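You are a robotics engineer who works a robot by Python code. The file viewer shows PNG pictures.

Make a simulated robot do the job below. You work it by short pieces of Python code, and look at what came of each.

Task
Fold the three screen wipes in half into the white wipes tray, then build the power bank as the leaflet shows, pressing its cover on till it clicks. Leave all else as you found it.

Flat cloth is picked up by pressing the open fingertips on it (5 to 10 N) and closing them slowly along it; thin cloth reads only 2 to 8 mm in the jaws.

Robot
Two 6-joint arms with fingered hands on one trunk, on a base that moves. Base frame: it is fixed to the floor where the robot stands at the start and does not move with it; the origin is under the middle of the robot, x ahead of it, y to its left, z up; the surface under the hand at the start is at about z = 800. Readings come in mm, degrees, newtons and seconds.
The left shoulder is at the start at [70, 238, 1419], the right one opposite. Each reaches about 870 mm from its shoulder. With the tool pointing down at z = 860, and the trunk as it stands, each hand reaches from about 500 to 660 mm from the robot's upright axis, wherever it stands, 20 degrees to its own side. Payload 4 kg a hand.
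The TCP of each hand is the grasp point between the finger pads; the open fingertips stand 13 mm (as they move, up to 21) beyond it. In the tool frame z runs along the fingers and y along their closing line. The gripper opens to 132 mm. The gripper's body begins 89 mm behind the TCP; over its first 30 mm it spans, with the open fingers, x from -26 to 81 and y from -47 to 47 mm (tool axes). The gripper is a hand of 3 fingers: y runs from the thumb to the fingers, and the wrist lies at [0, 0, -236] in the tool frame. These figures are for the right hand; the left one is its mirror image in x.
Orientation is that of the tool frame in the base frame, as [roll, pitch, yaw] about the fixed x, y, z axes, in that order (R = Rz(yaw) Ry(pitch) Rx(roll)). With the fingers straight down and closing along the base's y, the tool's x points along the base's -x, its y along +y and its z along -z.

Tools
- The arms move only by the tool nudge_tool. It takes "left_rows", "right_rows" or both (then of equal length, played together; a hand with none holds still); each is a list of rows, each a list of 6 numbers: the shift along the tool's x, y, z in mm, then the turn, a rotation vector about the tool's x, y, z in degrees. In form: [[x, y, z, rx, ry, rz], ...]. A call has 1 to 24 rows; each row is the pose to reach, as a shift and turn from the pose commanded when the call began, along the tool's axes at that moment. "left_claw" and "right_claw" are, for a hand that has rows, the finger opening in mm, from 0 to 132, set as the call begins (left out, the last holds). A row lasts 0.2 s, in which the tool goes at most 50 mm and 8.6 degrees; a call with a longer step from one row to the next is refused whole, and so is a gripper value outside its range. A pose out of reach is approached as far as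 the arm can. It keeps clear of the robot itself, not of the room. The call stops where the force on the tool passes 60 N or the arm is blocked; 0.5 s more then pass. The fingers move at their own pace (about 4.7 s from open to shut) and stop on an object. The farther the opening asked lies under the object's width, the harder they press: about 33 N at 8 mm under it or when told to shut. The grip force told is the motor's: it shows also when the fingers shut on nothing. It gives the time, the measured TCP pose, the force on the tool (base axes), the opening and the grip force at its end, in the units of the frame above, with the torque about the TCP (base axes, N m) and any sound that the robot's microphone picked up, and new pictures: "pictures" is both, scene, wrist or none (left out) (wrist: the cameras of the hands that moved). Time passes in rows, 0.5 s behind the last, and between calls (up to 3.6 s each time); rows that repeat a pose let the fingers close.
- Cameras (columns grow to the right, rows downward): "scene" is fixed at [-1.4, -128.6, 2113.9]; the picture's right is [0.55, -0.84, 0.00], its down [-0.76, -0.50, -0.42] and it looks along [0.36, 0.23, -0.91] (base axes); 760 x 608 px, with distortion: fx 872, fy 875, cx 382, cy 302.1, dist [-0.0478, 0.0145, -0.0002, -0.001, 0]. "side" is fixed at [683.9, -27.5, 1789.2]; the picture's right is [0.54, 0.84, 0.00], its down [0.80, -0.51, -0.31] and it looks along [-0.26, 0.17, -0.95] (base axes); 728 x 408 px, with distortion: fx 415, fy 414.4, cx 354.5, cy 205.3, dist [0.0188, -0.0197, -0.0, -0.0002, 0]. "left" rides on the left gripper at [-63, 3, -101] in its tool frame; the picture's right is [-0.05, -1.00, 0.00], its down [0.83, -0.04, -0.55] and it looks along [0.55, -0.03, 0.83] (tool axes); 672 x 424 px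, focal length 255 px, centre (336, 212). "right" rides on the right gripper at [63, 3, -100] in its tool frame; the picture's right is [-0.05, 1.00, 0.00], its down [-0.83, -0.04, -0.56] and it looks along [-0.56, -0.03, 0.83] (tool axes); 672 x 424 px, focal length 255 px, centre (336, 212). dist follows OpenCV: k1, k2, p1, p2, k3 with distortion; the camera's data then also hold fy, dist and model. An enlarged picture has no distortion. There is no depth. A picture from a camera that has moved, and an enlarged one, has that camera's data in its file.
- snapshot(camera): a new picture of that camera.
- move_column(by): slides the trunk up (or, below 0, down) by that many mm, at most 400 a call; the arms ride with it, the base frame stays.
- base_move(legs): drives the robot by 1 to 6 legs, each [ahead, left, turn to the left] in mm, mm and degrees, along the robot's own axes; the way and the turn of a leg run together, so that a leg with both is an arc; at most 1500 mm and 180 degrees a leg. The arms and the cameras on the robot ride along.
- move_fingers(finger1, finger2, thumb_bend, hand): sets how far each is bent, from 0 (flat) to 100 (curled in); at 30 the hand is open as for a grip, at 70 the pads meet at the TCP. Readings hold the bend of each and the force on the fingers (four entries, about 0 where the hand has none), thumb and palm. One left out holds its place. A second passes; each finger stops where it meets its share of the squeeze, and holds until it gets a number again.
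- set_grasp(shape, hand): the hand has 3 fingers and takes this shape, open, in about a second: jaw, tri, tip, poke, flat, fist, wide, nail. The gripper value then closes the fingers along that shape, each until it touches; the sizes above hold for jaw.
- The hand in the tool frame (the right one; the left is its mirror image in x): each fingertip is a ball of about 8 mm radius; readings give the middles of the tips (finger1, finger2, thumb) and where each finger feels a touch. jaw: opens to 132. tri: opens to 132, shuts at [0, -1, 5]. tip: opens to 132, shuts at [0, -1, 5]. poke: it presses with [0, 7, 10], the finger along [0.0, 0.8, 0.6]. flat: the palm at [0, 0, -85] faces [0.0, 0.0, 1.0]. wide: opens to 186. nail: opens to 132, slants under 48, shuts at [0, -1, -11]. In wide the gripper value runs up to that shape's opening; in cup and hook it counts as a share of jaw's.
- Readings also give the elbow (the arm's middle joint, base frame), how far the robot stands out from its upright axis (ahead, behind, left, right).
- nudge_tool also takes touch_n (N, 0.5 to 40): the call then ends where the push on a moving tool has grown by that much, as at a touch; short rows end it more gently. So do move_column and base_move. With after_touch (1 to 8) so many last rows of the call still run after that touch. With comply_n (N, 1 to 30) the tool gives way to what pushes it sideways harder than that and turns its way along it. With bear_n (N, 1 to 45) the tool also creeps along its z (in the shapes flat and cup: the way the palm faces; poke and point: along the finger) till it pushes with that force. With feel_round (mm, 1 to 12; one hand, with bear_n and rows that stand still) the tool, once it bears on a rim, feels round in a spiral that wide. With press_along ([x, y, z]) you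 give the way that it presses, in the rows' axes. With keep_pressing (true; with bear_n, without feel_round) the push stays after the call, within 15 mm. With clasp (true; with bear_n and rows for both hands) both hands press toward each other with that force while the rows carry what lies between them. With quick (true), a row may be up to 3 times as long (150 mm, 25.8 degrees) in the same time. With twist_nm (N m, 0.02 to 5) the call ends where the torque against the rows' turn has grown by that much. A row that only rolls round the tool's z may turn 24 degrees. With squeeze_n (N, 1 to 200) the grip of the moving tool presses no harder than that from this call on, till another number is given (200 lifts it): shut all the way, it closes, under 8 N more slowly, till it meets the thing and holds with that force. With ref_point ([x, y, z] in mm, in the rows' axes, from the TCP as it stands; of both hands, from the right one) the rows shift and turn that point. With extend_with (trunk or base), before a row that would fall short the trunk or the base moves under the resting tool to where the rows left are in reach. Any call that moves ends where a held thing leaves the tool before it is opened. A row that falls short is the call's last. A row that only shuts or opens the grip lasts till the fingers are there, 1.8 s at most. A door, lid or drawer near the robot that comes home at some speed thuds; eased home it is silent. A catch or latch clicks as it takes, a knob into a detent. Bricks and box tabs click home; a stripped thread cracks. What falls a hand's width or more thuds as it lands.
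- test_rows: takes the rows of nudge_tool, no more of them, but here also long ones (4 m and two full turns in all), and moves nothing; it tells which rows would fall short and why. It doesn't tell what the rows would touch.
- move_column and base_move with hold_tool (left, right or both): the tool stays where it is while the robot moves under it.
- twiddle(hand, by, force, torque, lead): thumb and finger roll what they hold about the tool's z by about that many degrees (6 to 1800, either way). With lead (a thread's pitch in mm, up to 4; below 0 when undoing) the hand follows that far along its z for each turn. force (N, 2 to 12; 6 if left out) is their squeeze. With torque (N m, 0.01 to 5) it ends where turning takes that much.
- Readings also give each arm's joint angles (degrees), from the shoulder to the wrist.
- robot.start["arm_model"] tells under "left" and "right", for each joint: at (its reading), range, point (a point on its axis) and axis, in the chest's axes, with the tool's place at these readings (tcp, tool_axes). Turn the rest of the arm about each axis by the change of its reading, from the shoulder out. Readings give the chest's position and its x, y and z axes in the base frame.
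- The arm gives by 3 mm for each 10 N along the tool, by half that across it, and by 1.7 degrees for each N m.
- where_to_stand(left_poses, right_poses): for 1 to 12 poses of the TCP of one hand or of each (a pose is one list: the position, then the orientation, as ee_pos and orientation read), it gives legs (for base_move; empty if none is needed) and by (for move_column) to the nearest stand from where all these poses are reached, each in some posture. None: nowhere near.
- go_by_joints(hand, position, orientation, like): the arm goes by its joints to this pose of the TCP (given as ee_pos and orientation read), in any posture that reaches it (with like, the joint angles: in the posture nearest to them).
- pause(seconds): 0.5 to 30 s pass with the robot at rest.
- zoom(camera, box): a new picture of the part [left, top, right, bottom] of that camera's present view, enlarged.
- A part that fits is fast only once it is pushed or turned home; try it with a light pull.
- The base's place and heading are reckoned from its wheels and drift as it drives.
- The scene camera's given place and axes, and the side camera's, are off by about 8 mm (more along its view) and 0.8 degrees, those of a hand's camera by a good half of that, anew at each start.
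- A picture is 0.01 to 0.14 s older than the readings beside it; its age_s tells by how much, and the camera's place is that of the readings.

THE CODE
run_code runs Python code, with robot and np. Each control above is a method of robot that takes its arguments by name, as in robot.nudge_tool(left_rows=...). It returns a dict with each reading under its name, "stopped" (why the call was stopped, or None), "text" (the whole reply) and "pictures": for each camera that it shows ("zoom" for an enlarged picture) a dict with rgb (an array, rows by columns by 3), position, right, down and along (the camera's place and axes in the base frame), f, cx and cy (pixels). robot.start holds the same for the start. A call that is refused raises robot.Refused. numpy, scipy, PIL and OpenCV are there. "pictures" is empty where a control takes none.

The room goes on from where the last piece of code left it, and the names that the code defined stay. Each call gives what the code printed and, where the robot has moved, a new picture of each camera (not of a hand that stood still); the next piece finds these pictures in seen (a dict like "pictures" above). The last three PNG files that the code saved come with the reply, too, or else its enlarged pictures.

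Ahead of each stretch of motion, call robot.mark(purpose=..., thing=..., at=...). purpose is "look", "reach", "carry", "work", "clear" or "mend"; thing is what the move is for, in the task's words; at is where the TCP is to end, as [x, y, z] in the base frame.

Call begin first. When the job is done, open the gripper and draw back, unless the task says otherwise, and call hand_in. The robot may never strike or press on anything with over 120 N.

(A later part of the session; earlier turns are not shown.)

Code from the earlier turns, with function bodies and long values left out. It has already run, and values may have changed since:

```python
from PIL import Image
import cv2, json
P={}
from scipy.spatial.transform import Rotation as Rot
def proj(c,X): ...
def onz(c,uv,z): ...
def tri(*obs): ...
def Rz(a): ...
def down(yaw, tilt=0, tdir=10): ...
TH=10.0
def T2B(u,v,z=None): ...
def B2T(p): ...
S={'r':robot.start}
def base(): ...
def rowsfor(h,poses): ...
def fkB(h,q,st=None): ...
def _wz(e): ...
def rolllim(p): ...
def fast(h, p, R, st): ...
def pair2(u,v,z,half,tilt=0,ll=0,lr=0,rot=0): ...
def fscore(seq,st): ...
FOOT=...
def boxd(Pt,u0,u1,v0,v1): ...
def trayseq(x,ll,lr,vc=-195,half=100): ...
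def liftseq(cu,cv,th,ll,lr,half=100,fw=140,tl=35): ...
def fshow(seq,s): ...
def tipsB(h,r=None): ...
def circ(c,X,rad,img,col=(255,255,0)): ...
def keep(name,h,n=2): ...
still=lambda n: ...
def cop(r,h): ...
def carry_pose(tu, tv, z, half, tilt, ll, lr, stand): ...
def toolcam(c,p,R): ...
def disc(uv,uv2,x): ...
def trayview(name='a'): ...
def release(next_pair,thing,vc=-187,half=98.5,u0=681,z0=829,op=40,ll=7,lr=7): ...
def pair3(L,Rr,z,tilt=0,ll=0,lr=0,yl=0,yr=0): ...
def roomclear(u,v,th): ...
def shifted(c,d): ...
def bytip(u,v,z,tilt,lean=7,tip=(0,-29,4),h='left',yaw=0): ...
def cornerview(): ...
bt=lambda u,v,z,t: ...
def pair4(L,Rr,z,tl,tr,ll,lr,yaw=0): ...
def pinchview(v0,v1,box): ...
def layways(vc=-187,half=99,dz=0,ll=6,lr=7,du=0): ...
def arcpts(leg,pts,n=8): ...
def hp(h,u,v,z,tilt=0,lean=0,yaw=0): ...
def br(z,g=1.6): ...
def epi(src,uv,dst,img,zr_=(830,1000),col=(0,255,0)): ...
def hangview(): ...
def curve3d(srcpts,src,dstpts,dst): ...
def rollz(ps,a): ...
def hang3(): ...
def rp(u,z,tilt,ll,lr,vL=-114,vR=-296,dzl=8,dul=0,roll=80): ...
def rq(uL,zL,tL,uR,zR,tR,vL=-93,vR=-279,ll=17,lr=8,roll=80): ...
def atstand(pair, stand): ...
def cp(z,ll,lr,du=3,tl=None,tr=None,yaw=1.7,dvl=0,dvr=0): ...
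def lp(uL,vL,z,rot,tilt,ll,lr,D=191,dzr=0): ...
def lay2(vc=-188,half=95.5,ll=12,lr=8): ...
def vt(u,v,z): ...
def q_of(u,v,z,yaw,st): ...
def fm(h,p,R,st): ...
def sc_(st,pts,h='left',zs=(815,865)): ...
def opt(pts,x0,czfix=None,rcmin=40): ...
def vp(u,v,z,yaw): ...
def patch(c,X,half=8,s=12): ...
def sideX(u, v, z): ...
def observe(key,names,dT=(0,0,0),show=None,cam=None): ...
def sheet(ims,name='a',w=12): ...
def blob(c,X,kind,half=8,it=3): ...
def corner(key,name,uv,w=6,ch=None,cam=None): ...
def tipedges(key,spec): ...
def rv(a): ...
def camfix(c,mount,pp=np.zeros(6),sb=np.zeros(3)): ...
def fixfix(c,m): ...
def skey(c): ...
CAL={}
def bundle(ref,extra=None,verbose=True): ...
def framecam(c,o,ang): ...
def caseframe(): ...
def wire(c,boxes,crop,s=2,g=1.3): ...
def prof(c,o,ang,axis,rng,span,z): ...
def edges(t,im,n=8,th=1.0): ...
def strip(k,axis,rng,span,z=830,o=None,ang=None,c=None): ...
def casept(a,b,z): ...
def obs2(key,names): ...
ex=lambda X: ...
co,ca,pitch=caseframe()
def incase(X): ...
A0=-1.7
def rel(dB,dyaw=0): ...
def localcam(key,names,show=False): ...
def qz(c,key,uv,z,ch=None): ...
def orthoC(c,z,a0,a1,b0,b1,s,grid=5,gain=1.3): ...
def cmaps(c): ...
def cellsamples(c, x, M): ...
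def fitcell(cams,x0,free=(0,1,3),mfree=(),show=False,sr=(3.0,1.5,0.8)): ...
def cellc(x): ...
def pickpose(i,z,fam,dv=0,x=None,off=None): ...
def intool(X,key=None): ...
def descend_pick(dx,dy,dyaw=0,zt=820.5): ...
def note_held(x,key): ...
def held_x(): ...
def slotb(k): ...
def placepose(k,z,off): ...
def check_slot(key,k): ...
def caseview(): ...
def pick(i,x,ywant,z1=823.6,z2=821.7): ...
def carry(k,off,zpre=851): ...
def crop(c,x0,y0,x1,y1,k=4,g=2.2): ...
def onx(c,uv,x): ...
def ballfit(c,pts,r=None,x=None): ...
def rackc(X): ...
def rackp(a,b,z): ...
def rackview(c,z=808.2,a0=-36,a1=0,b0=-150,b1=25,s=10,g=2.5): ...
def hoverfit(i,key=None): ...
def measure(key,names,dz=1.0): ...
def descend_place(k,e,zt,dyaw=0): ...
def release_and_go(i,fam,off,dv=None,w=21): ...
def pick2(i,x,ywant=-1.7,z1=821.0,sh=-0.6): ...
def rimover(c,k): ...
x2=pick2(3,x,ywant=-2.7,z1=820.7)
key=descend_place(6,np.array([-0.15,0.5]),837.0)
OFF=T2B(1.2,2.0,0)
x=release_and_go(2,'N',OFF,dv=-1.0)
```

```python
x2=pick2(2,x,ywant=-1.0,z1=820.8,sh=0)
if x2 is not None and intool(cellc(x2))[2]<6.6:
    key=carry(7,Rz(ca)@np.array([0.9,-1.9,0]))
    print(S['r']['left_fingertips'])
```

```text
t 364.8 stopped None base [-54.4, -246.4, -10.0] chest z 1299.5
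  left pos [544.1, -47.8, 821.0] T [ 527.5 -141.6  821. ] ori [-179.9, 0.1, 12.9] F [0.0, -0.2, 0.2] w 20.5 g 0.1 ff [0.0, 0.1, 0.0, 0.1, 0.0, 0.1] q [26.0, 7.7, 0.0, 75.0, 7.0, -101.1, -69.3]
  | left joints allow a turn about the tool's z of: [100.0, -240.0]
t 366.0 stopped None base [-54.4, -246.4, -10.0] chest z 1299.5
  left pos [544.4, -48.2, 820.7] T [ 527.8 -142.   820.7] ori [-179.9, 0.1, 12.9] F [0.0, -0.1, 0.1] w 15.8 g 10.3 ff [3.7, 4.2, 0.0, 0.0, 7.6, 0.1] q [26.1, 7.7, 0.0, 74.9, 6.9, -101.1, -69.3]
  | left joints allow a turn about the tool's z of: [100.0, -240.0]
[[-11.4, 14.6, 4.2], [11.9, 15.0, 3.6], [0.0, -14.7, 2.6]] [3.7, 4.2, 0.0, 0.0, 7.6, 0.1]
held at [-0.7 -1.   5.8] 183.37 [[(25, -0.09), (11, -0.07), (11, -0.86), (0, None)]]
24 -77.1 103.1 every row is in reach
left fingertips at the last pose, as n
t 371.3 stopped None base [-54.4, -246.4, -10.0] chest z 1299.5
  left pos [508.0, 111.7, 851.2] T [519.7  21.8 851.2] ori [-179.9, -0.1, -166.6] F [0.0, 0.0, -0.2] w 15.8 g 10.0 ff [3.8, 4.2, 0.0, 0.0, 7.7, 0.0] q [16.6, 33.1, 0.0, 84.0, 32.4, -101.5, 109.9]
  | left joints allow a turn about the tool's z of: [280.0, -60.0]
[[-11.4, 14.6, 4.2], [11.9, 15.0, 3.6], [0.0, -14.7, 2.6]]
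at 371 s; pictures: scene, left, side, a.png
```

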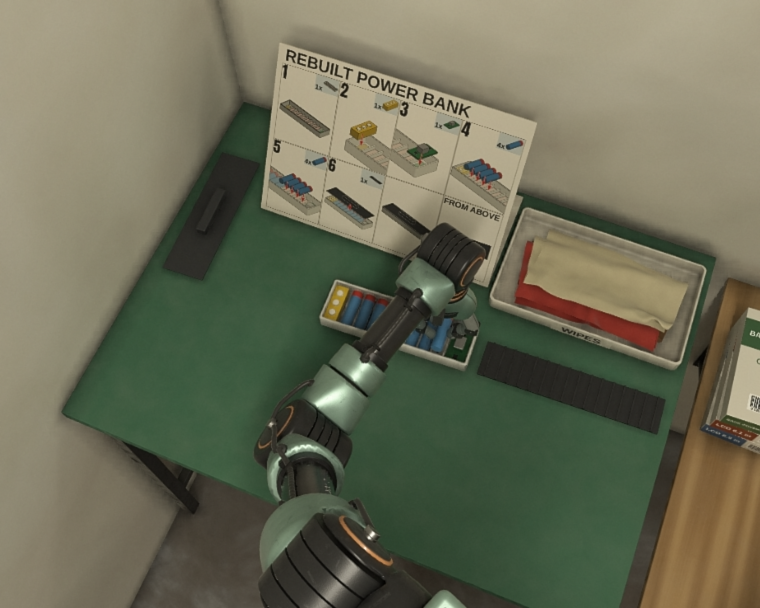

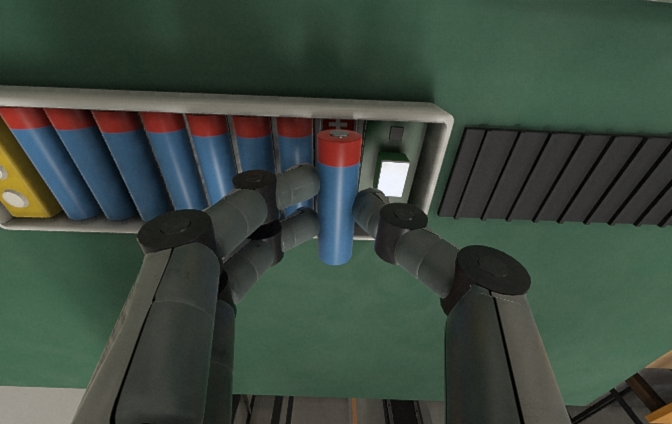

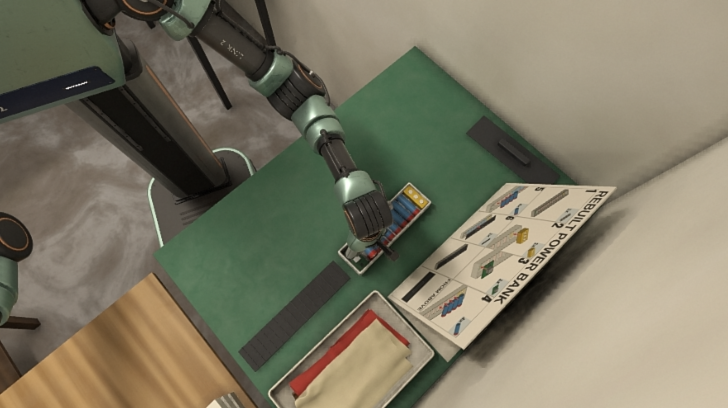

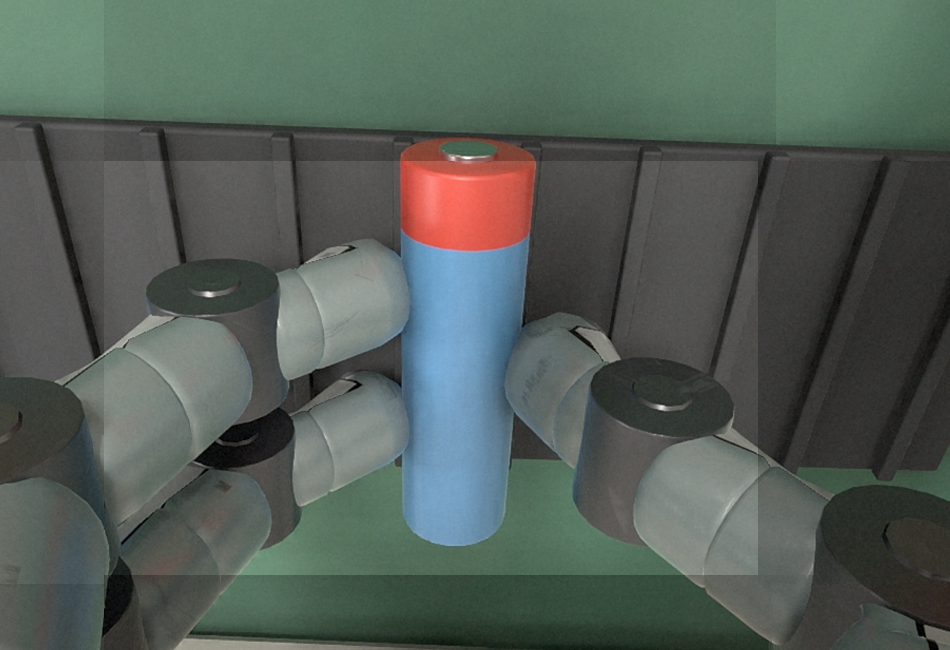

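```python
def measure_off(key,oa,ob,k,dz=0.2):
    c0=camfix(P[key],CAL['m']); sh=-(Rz(ca)@np.array([oa,ob,0])); c=shifted(c0,sh)
    x0=held_x(); x0[:3]+=sh; x0[2]-=dz
    xa,M,info,ims=fitcell([c],x0); xb,M,infob,ims=fitcell([c],x0,free=(0,1,2,3))
    print('held model',incase(cellc(x0)),'| z fixed',incase(cellc(xa)),round(xa[3]-ca,2),info,'| z free',incase(cellc(xb)),round(xb[3]-ca,2),infob)
    k_=4; X0,Y0=860,320
    im=cv2.resize(br({'rgb':c['rgb'][Y0:Y0+200,X0:X0+480]},1.4),None,fx=k_,fy=k_,interpolation=cv2.INTER_CUBIC).copy()
    def dot(X,col):
        u=(proj(c,[X])[0]-[X0,Y0]+0.5)*k_; cv2.circle(im,tuple(np.round(u).astype(int)),3,col,-1)
    for b in np.arange(-126.3,-40,4): dot(casept(32,b,829),(0,255,255))
    for a in np.arange(-30,33,4): dot(casept(a,-126.3,829),(0,255,255))
    dot(CAL['X']['P7'],(255,255,0))
    Image.fromarray(im).save('a.png'); return xa
x=measure_off(key,0.9,-1.8,7); print(A0,slotb(7))
```

```text
held model [ -1.9 -77.6 845.2] | z fixed [ -2.1 -77.6 845.2] 0.19 [[(24, 0.17), (11, -0.05), (11, -0.87), (0, None)]] | z free [ -1.  -77.4 847.5] 0.27 [[(22, 0.33), (11, -0.04), (11, -0.12), (0, None)]]
-1.7 -77.79515327820006
at 371 s; pictures: a.png
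```

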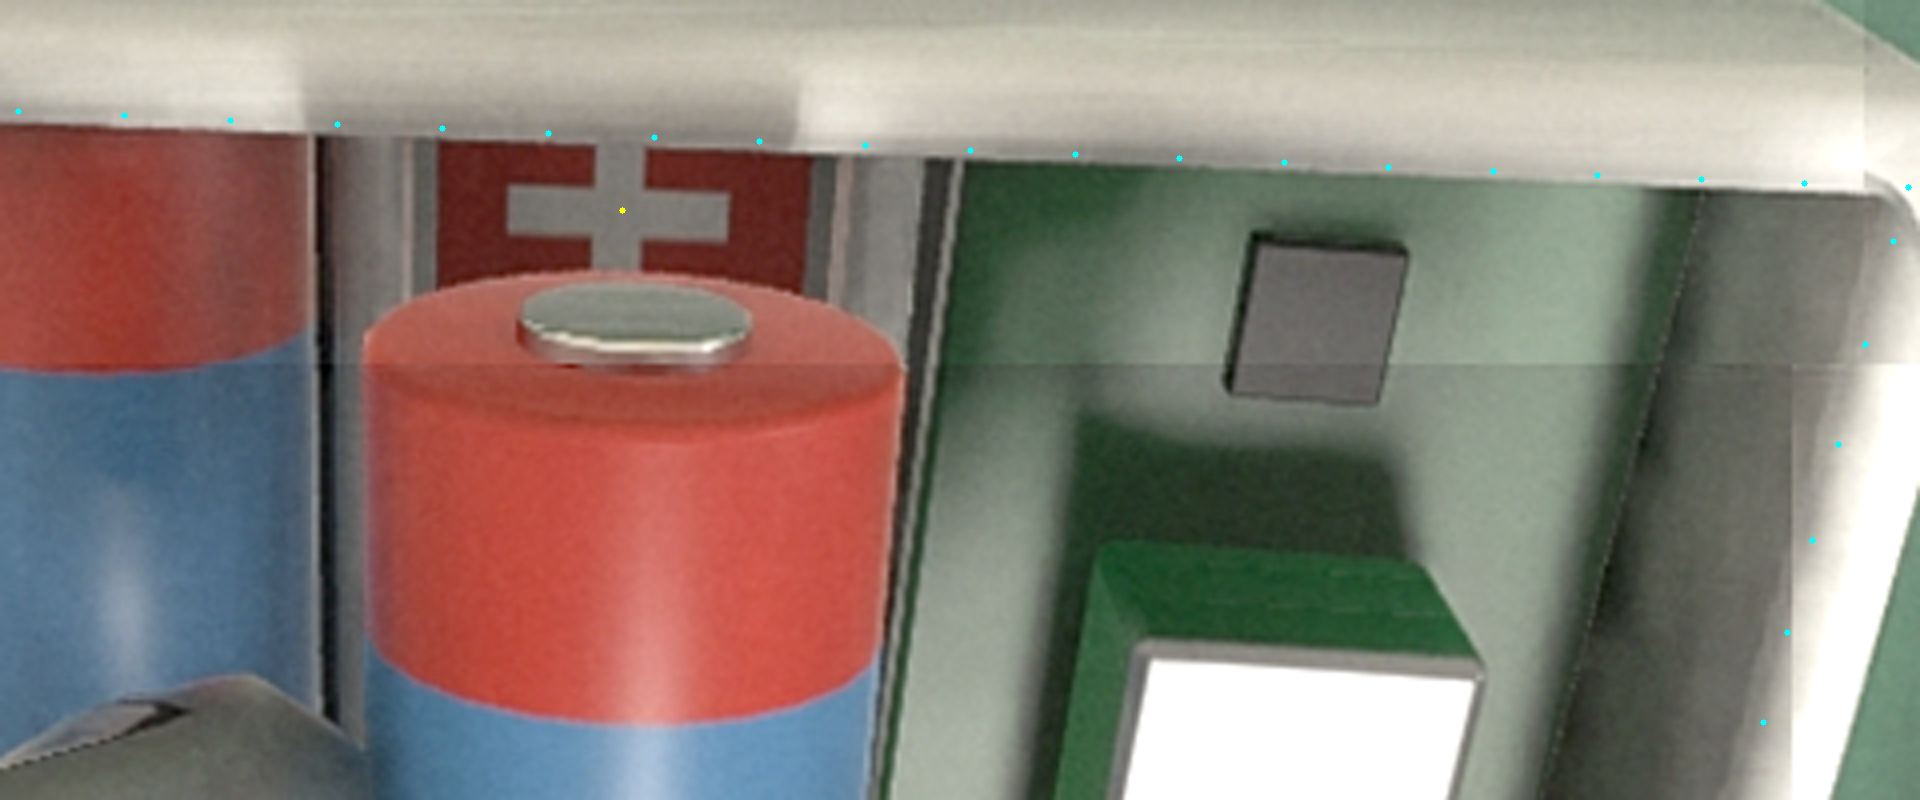

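```python
key=descend_place(7,np.array([0.1,0.0]),837.2)
x=measure_off(key,0.8,-1.8,7); print(A0,slotb(7))
```

```text
corr [0.1 0. ] 0 14.0
t 372.6 stopped None base [-54.4, -246.4, -10.0] chest z 1299.5
  left pos [507.5, 112.1, 836.9] T [519.3  22.3 836.9] ori [-179.9, -0.2, -166.8] F [0.2, 0.0, 0.0] w 15.8 g 10.1 ff [3.9, 4.1, 0.1, 0.0, 7.6, 0.0] q [16.2, 32.3, 0.0, 82.3, 31.5, -99.6, 108.9]
  | left joints allow a turn about the tool's z of: [280.0, -60.0]
held model [ -2.2 -77.1 830.9] | z fixed [ -2.3 -77.1 830.9] -0.14 [[(23, 0.08), (11, -0.05), (11, -0.88), (0, None)]] | z free [ -1.3 -77.  833. ] 0.04 [[(20, 0.21), (11, -0.03), (11, -0.15), (0, None)]]
-1.7 -77.79515327820006
at 373 s; pictures: scene, left, side, a.png
```

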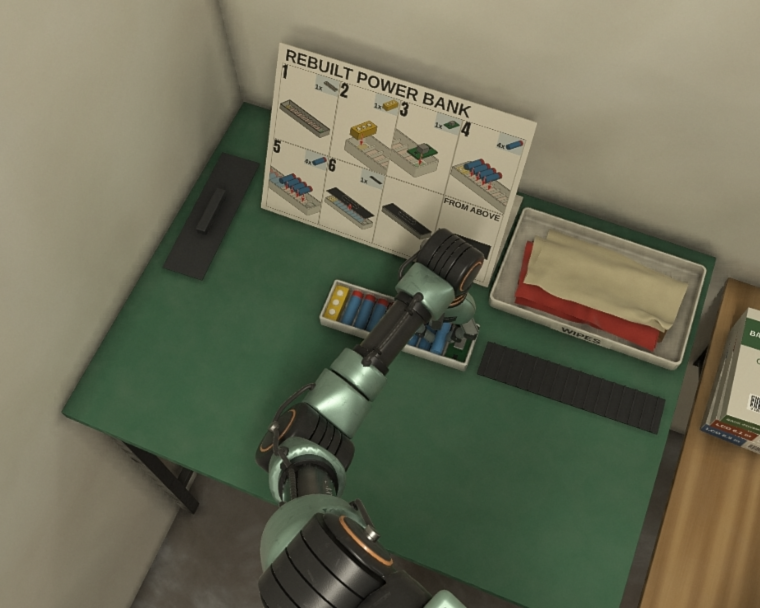

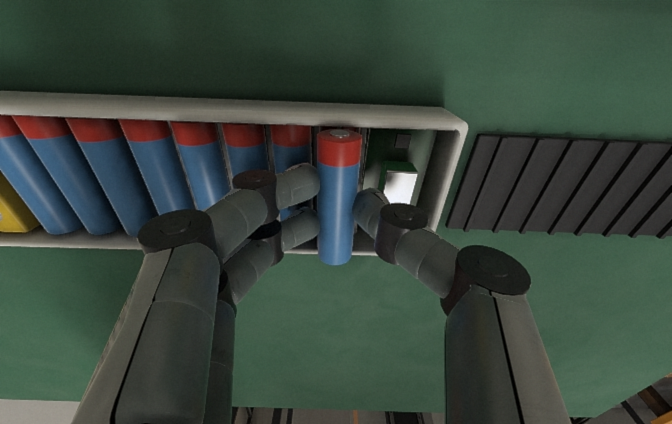

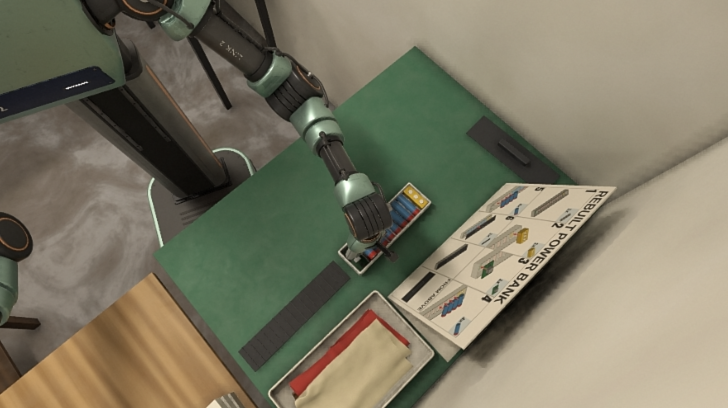

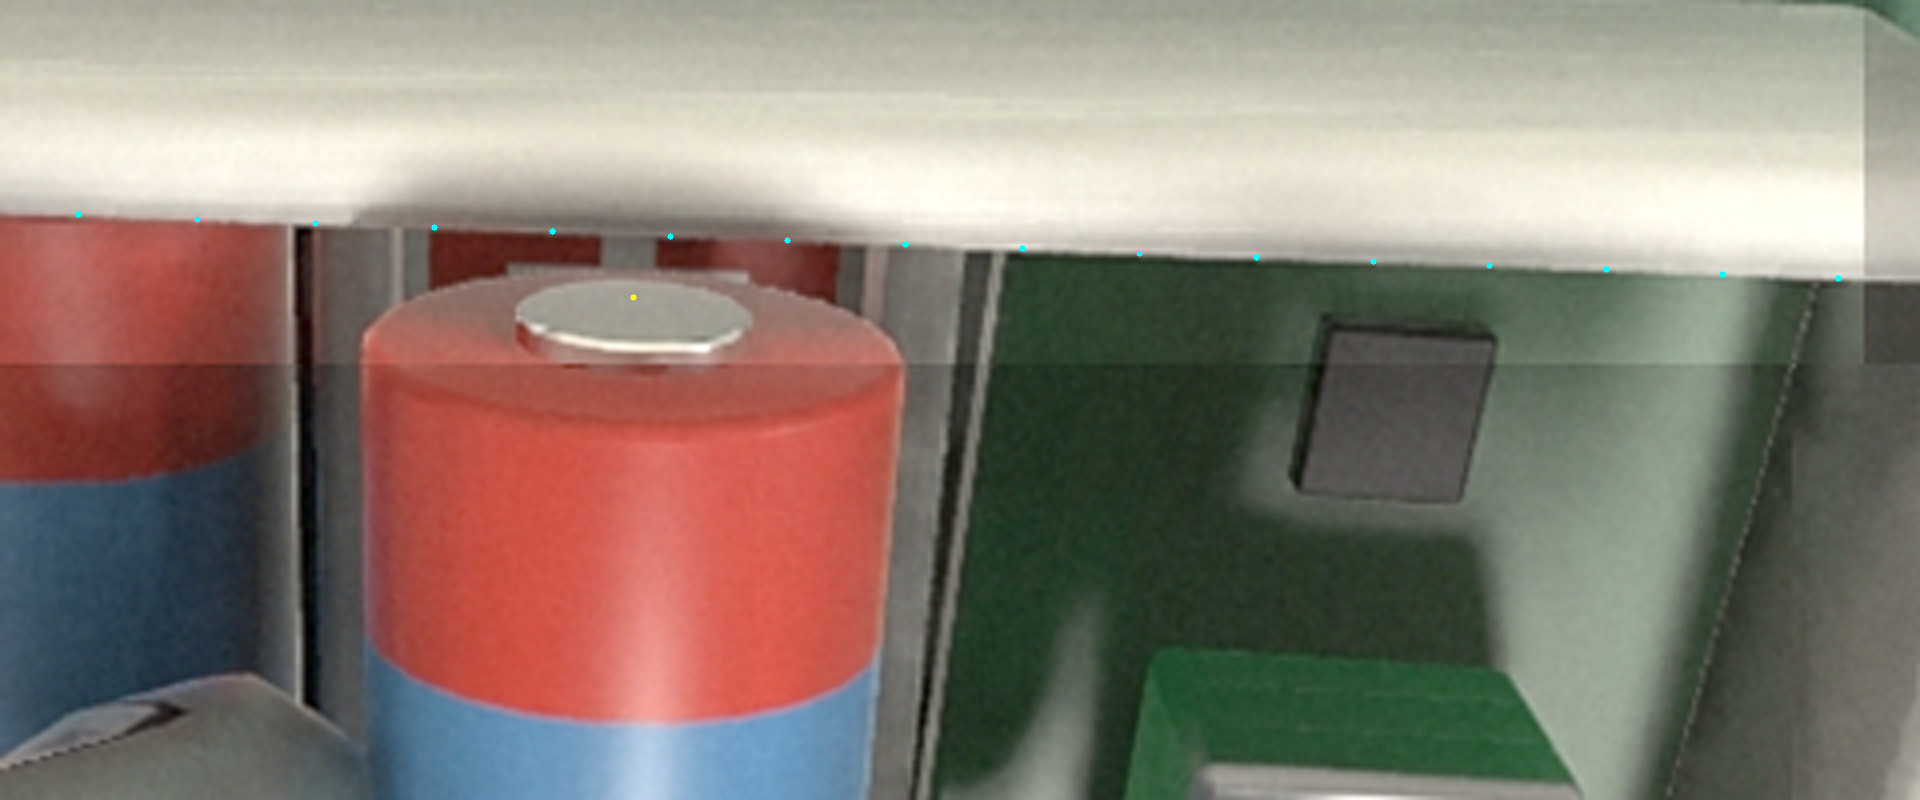

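```python
a=fixfix(robot.zoom(camera='scene',box=[140,140,290,290])['pictures']['zoom'],CAL['sc']); b=fixfix(robot.zoom(camera='side',box=[455,105,575,195])['pictures']['zoom'],CAL['sd'])
P['cov_sc']=a; P['cov_sd']=b
print(a['rgb'].shape,b['rgb'].shape)
A=br(a,1.8); B=br(b,1.8); H=max(A.shape[0],B.shape[0])
Image.fromarray(np.hstack([np.pad(A,((0,H-A.shape[0]),(0,0),(0,0))),np.pad(B,((0,H-B.shape[0]),(0,0),(0,0)))])).save('a.png')
l=robot.zoom(camera='scene',box=[300,160,500,280])['pictures']['zoom']; Image.fromarray(cv2.resize(br(l,1.2),None,fx=2,fy=2,interpolation=cv2.INTER_CUBIC)).save('b.png')
print([k for k in P]); print(list(CAL['C'].keys()))
print({k:B2T(CAL['X'][k]).round(1).tolist() for k in ('CFL','CNL','CNR','KNL')})
ctr=T2B(597,478,815)
for k,c in P.items():
    if isinstance(c,dict) and 'tool' in c and 'position' in c:
        u=proj(c,[ctr])[0]; Hh,Ww=c['rgb'].shape[:2]
        if 0<u[0]<Ww and 0<u[1]<Hh: print(k,c['hand'],c['rgb'].shape,u.round(),B2T(np.array(c['position'])).round(),c['base'])
```

```text
(607, 760, 3) (409, 728, 3)
['start_scene', 'start_right', 'start_left', 'start_side', 'l1', 'l2', 'l3', 'case_l', 'cells_r', 'cover_s', 's1', 's2', 's3', 'H0_scene', 'H0_side', 'H0_left', 'H0_right', 'H1_scene', 'H1_side', 'H1_left', 'H1_right', 'a', 'b', 'H2_scene', 'H2_side', 'H2_left', 'H2_right', 'B1_left', 'B1_right', 'tips48_left', 'tips48_right', 'B2_left', 'B3_left', 'B4_left', 'T1_left', 'T1_right', 'C1_left', 'C1_right', 'za', 'zb', 'zc', 'C2_left', 'C3_left', 'C4_left', 'C4_right', 'C5_right', 'C6_right', 'C7_right', 'R1_left', 'R1_right', 'tmpl', 'tmpr', 'T2_left', 'T2_right', 'c', 'zl', 'zr', 'zs', 'zd', 'zs2', 'zd2', 'zr3', 'cr_side', 'cr_scene', 'D1_left', 'D1_right', 'D2_left', 'D2_right', 'E1_left', 'E1_right', 'H3_scene', 'H3_side', 'E2_left',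 'E2_right', 'F1_left', 'F1_right', 'cs_side', 'cs_scene', 'G0', 'G1', 'G2', 'G3', 'G4', 'G5', 'G6', 'G7', 'K0a', 'K0b', 'K0c', 'K0d', 'K1a', 'cv_sc', 'cv_sd', 'K1b', 'S1c', 'K7a', 'K7b', 'S1d', 'K6a', 'K6b', 'S2c', 'S2d', 'K5a', 'K5b', 'S3c', 'S3d', 'S4c', 'S4d', 'K4a', 'K4b', 'S5c', 'S5d', 'K3a', 'K3b', 'S6c', 'S6d', 'K2a', 'K2b', 'S7c', 'S7d', 'cov_sc', 'cov_sd']
['D1_left', 'D2_left', 'E1_left', 'E2_left', 'F1_left', 'G0', 'G1', 'G2', 'G3', 'H3_scene', 'H3_side']
{'CFL': [443.8, 489.4, 802.7], 'CNL': [191.4, 495.5, 803.5], 'CNR': [187.9, 245.4, 803.5], 'KNL': [493.1, -53.1, 812.4]}
R1_left left (848, 1344, 3) [206. 790.] [327. 128. 973.] [-265.1 -110.7   22.5]
E1_left left (1272, 2016, 3) [115. 471.] [345. 392. 981.] [-247.9   98.4   33.7]
G3 left (1272, 2016, 3) [1930.  899.] [445. 194. 957.] [ -54.4 -246.4  -10. ]
G4 left (1272, 2016, 3) [1974.  953.] [443. 195. 941.] [ -54.4 -246.4  -10. ]
G5 left (1272, 2016, 3) [1439. 1129.] [469. 235. 920.] [ -54.4 -246.4  -10. ]
at 373 s; pictures: a.png, b.png
```

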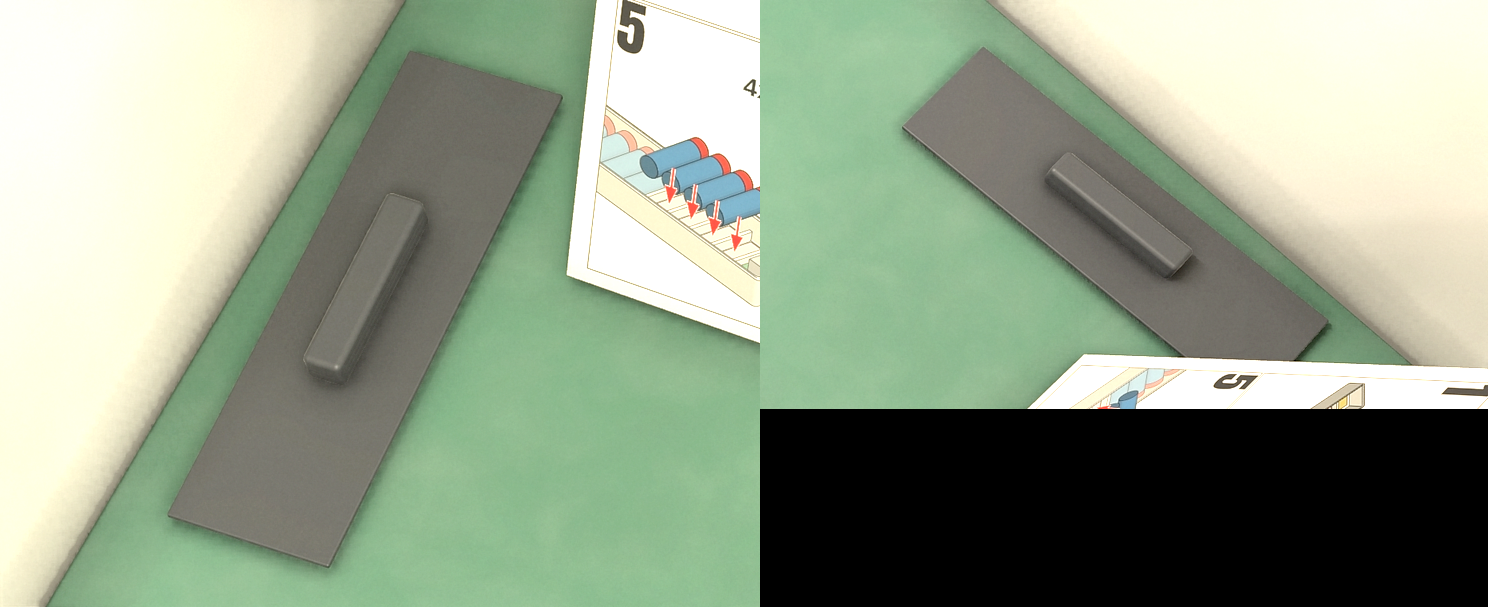

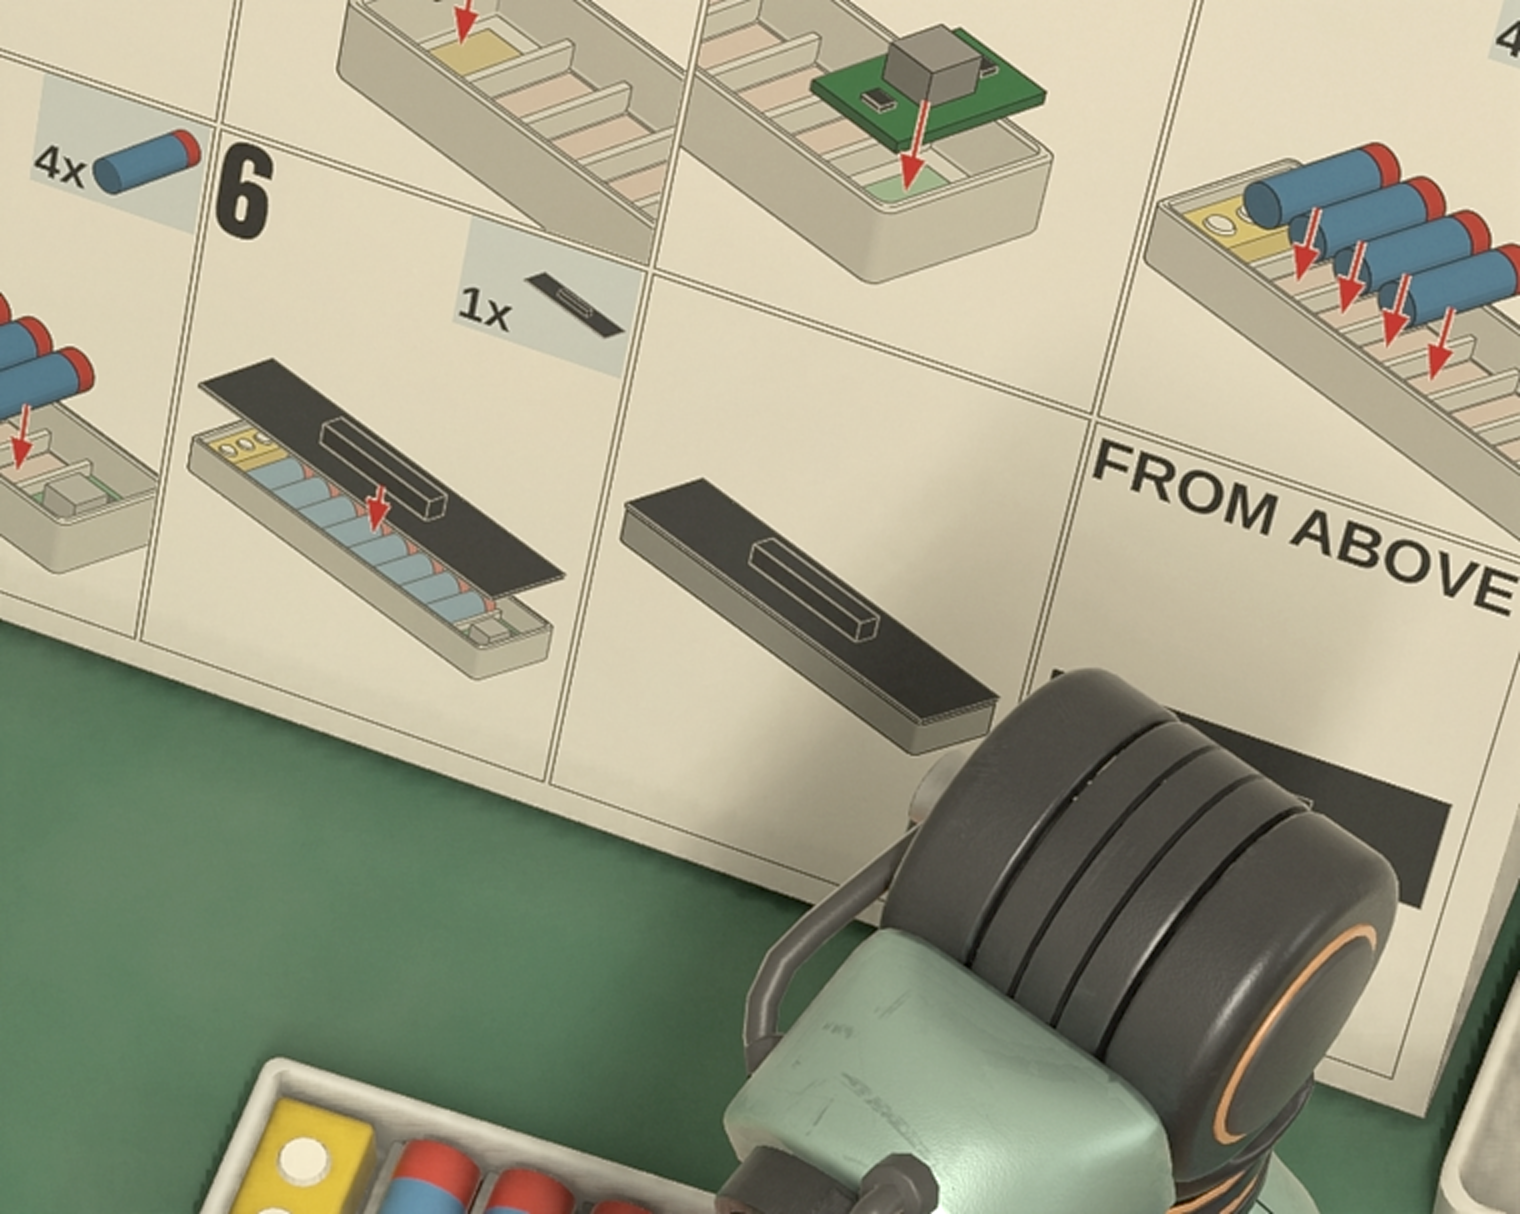

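```python
a=P['cov_sc']; b=P['cov_sd']
for n_,u,v in [('NL',(168,515),(222,46.5)),('NR',(329,566),(142.5,127)),('FL',(409,51),(569,322)),('hNL',(304,359),(309,151.5)),('hNR',(340,369),(291,170)),('hFL',(387,193),(431,249)),('hFR',(422,202),(413,269))]:
    X,e=tri((a,u),(b,v)); print(n_,B2T(X).round(1),np.round(e,2))
ims=[]
for k in ('G3','G5','E1_left'):
    c=camfix(P[k],CAL['m']); pts=proj(c,[T2B(u,v,z) for u in (465,730) for v in (430,530) for z in (800,830)]); print(k,pts.min(0).round(),pts.max(0).round())
    x0,y0=np.clip(pts.min(0),0,None).astype(int); x1,y1=np.minimum(pts.max(0),[2016,1272]).astype(int)
    s=min(900/(y1-y0),640/(x1-x0)); im=cv2.resize(br({'rgb':c['rgb'][y0:y1,x0:x1]},2.0),None,fx=s,fy=s,interpolation=cv2.INTER_CUBIC); ims.append(np.pad(im,((0,905-im.shape[0]),(0,5),(0,0))))
Image.fromarray(np.hstack(ims)).save('a.png')
```

```text
NL [458.8 508.9 807.2] [0.2 0.2]
NR [464.5 435.1 806.4] [0.3 0.3]
FL [709.2 527.8 803.6] [0.1 0.1]
hNL [541.7 485.8 822. ] [0.5 0.5]
hNR [543.  468.8 822.9] [0.4 0.4]
hFL [628.5 491.5 823. ] [0.2 0.2]
hFR [630.  474.7 823.3] [0.5 0.5]
G3 [1527.  403.] [2905. 1180.]
G5 [1041.  753.] [2151. 1357.]
E1_left [-615.  230.] [651. 747.]
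at 373 s; pictures: a.png
```

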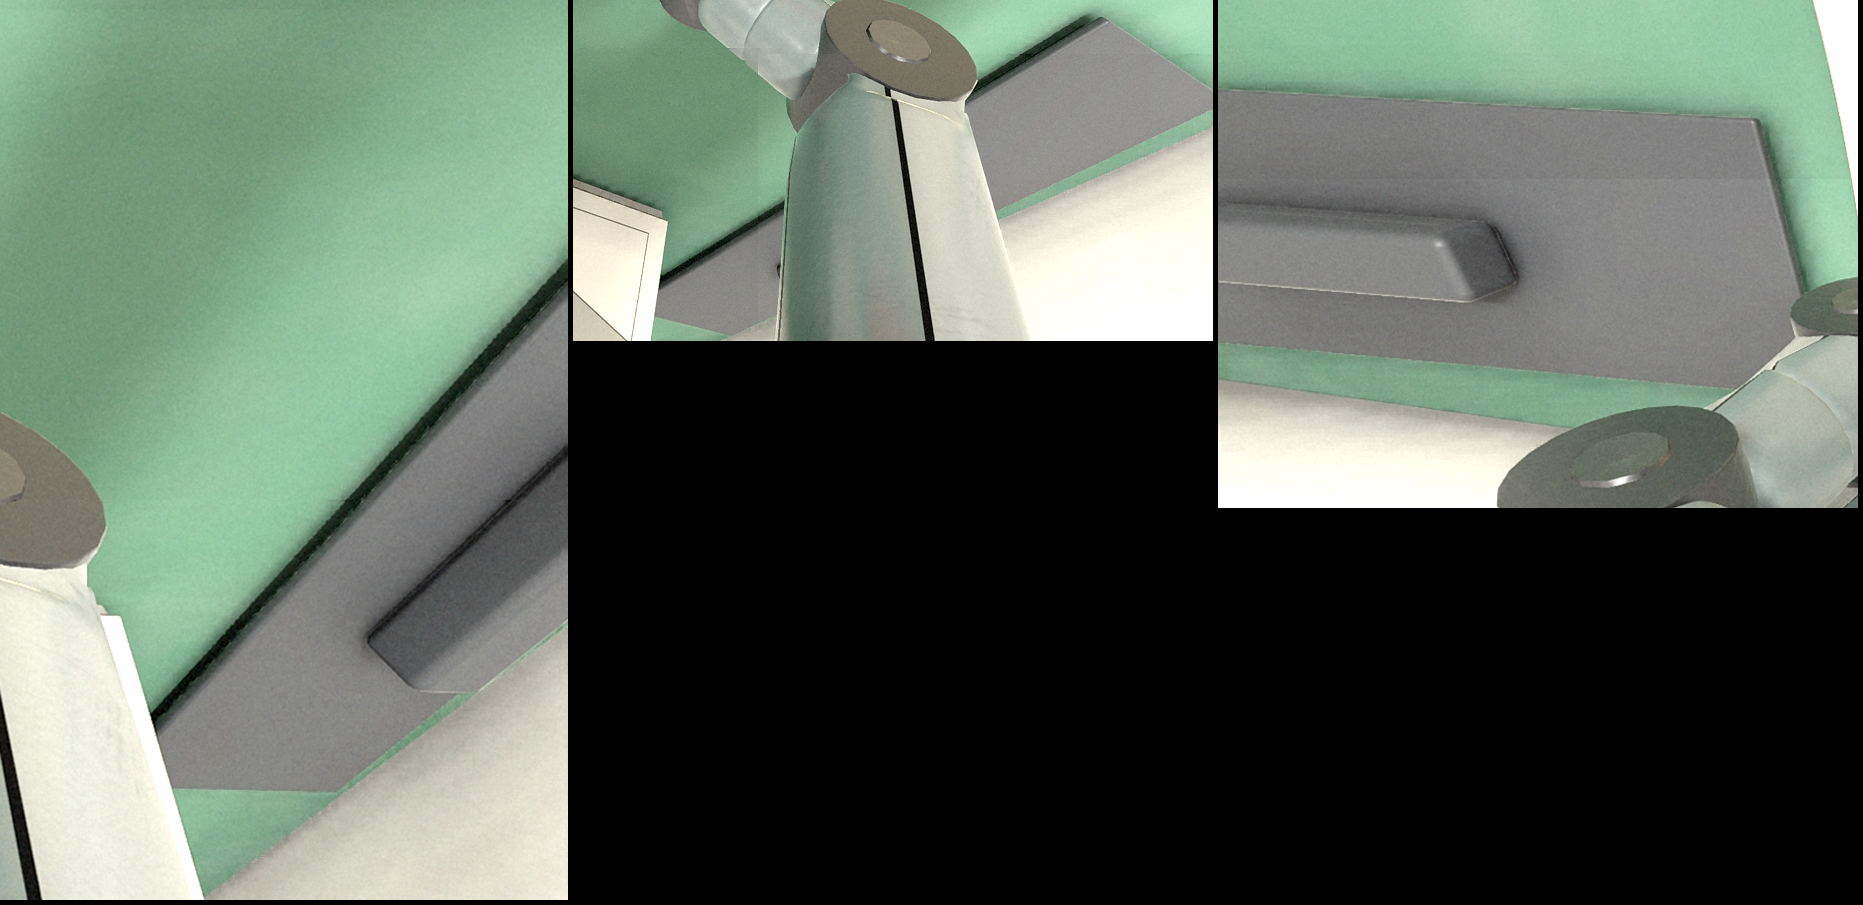

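```python
for nm,c,pts in [('sc',a,[(403,0),(228,298),(47,605)]),('sd',b,[(228,0),(440,181),(655,365)])]:
    print(nm,[B2T(onz(c,u,802)).round(1).tolist() for u in pts])
c1=camfix(P['K2a'],CAL['m']); p,R=P['K2a']['tool']
im=br(c1,1.3)[560:1272,250:1850].copy()
for x in range(300,1850,50): cv2.line(im,(x-250,0),(x-250,8),(255,255,0)); cv2.putText(im,str(x),(x-265,22),0,0.45,(255,255,0))
for y in range(600,1272,50): cv2.line(im,(0,y-560),(8,y-560),(255,255,0)); cv2.putText(im,str(y),(10,y-556),0,0.45,(255,255,0))
Image.fromarray(im).save('a.png')
s=fixfix(robot.zoom(camera='scene',box=[380,215,520,365])['pictures']['zoom'],CAL['sc']); d=fixfix(robot.zoom(camera='side',box=[300,160,430,280])['pictures']['zoom'],CAL['sd'])
P['hs']=s; P['hd']=d; A=br(s,1.4); B=br(d,1.4); H=max(A.shape[0],B.shape[0])
Image.fromarray(np.hstack([np.pad(A,((0,H-A.shape[0]),(0,0),(0,0))),np.pad(B,((0,H-B.shape[0]),(0,0),(0,0)))])).save('b.png')
```

```text
sc [[733.8, 544.2, 802.0], [564.3, 540.2, 802.0], [403.7, 536.8, 802.0]]
sd [[438.4, 538.8, 802.0], [602.6, 542.0, 802.0], [758.2, 544.7, 802.0]]
at 373 s; pictures: a.png, b.png
```

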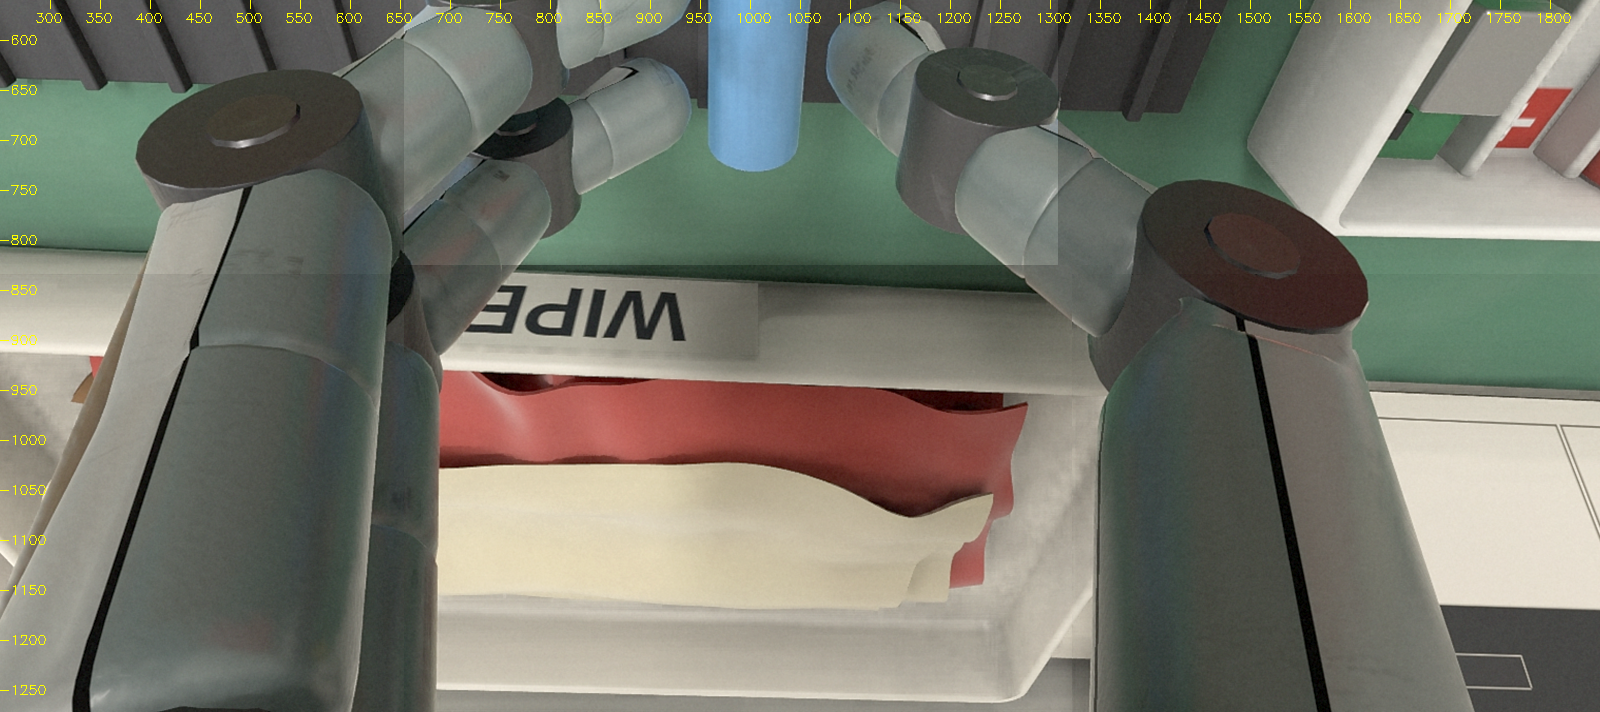

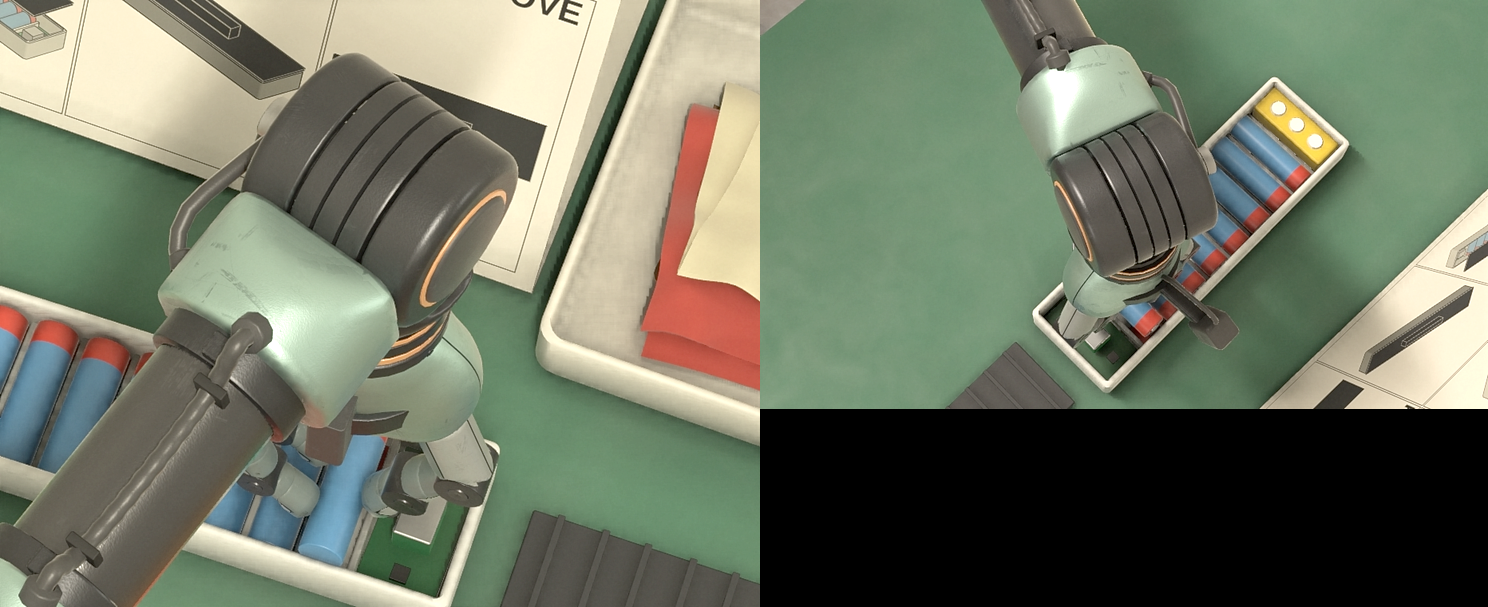

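```python
for x_ in (-9,-11,-13): print('thumb',x_,onx(c1,(1505,817),x_).round(1),onx(c1,(1618,845),x_).round(1))
for x_ in (-20,-22,-24): print('finger',x_,onx(c1,(500,688),x_).round(1),onx(c1,(386,718),x_).round(1))
COV=T2B(586.5,481,0); CY=TH+4.3
def leanR(yaw,phi,ax): # hand down with given yaw, top leaning by phi about horizontal axis ax(base)
    return Rot.from_rotvec(np.radians(phi)*np.array(ax)).as_matrix()@down(yaw)
axc=Rz(CY)@np.array([1,0,0])
print('tool z (T) for +6:',B2T(leanR(CY+90,6,axc)[:,2]))
cp=casept(-1.7,-5.1,0); print(B2T(cp))
print(FOOT, base(), B2T(np.r_[base()[:2],0]))
```

```text
thumb -9 [ -9.  -49.  -45.5] [ -9.  -58.1 -48.7]
thumb -11 [-11.  -47.1 -47.4] [-11.  -55.9 -50.5]
thumb -13 [-13.  -45.2 -49.4] [-13.  -53.7 -52.3]
finger -20 [-20.   45.4 -44.2] [-20.   52.3 -48.7]
finger -22 [-22.   43.4 -46.7] [-22.   50.  -50.9]
finger -24 [-24.   41.4 -49.1] [-24.   47.7 -53.2]
tool z (T) for +6: [-0.   0.1 -1. ]
[515.1  95.    0. ]
[[ 250.   118. ]
 [ 249.2  129.7]
 [ 246.9  141.3]
 [ 243.1  152.4]
 [ 237.9  163. ]
 [ 231.4  172.8]
 [ 223.6  181.6]
 [ 214.8  189.4]
 [ 205.   195.9]
 [ 194.4  201.1]
 [ 183.3  204.9]
 [ 171.7  207.2]
 [ 160.   208. ]
 [-171.7  207.2]
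 [-183.3  204.9]
 [-194.4  201.1]
 [-205.   195.9]
 [-214.8  189.4]
 [-223.6  181.6]
 [-231.4  172.8]
 [-237.9  163. ]
 [-243.1  152.4]
 [-246.9  141.3]
 [-249.2  129.7]
 [-250.   118. ]
 [-249.2 -129.7]
 [-246.9 -141.3]
 [-243.1 -152.4]
 [-237.9 -163. ]
 [-231.4 -172.8]
 [-223.6 -181.6]
 [-214.8 -189.4]
 [-205.  -195.9]
 [-194.4 -201.1]
 [-183.3 -204.9]
 [-171.7 -207.2]
 [ 160.  -208. ]
 [ 171.7 -207.2]
 [ 183.3 -204.9]
 [ 194.4 -201.1]
 [ 205.  -195.9]
 [ 214.8 -189.4]
 [ 223.6 -181.6]
 [ 231.4 -172.8]
 [ 237.9 -163. ]
 [ 243.1 -152.4]
 [ 246.9 -141.3]
 [ 249.2 -129.7]
 [-160.   208. ]
 [-160.  -208. ]
 [-120.   208. ]
 [-120.  -208. ]
 [ -80.   208. ]
 [ -80.  -208. ]
 [ -40.   208. ]
 [ -40.  -208. ]
 [   0.   208. ]
 [   0.  -208. ]
 [  40.   208. ]
 [  40.  -208. ]
 [  80.   208. ]
 [  80.  -208. ]
 [ 120.   208. ]
 [ 120.  -208. ]
 [ 160.   208. ]
 [ 160.  -208. ]
 [ 250.  -118. ]
 [-250.  -118. ]
 [ 250.   -88. ]
 [-250.   -88. ]
 [ 250.   -58. ]
 [-250.   -58. ]
 [ 250.   -28. ]
 [-250.   -28. ]
 [ 250.     2. ]
 [-250.     2. ]
 [ 250.    32. ]
 [-250.    32. ]
 [ 250.    62. ]
 [-250.    62. ]
 [ 250.    92. ]
 [-250.    92. ]] [ -54.4 -246.4  -10. ] [ -96.4 -233.2    0. ]
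at 373 s; pictures: none, as the robot has not moved
```

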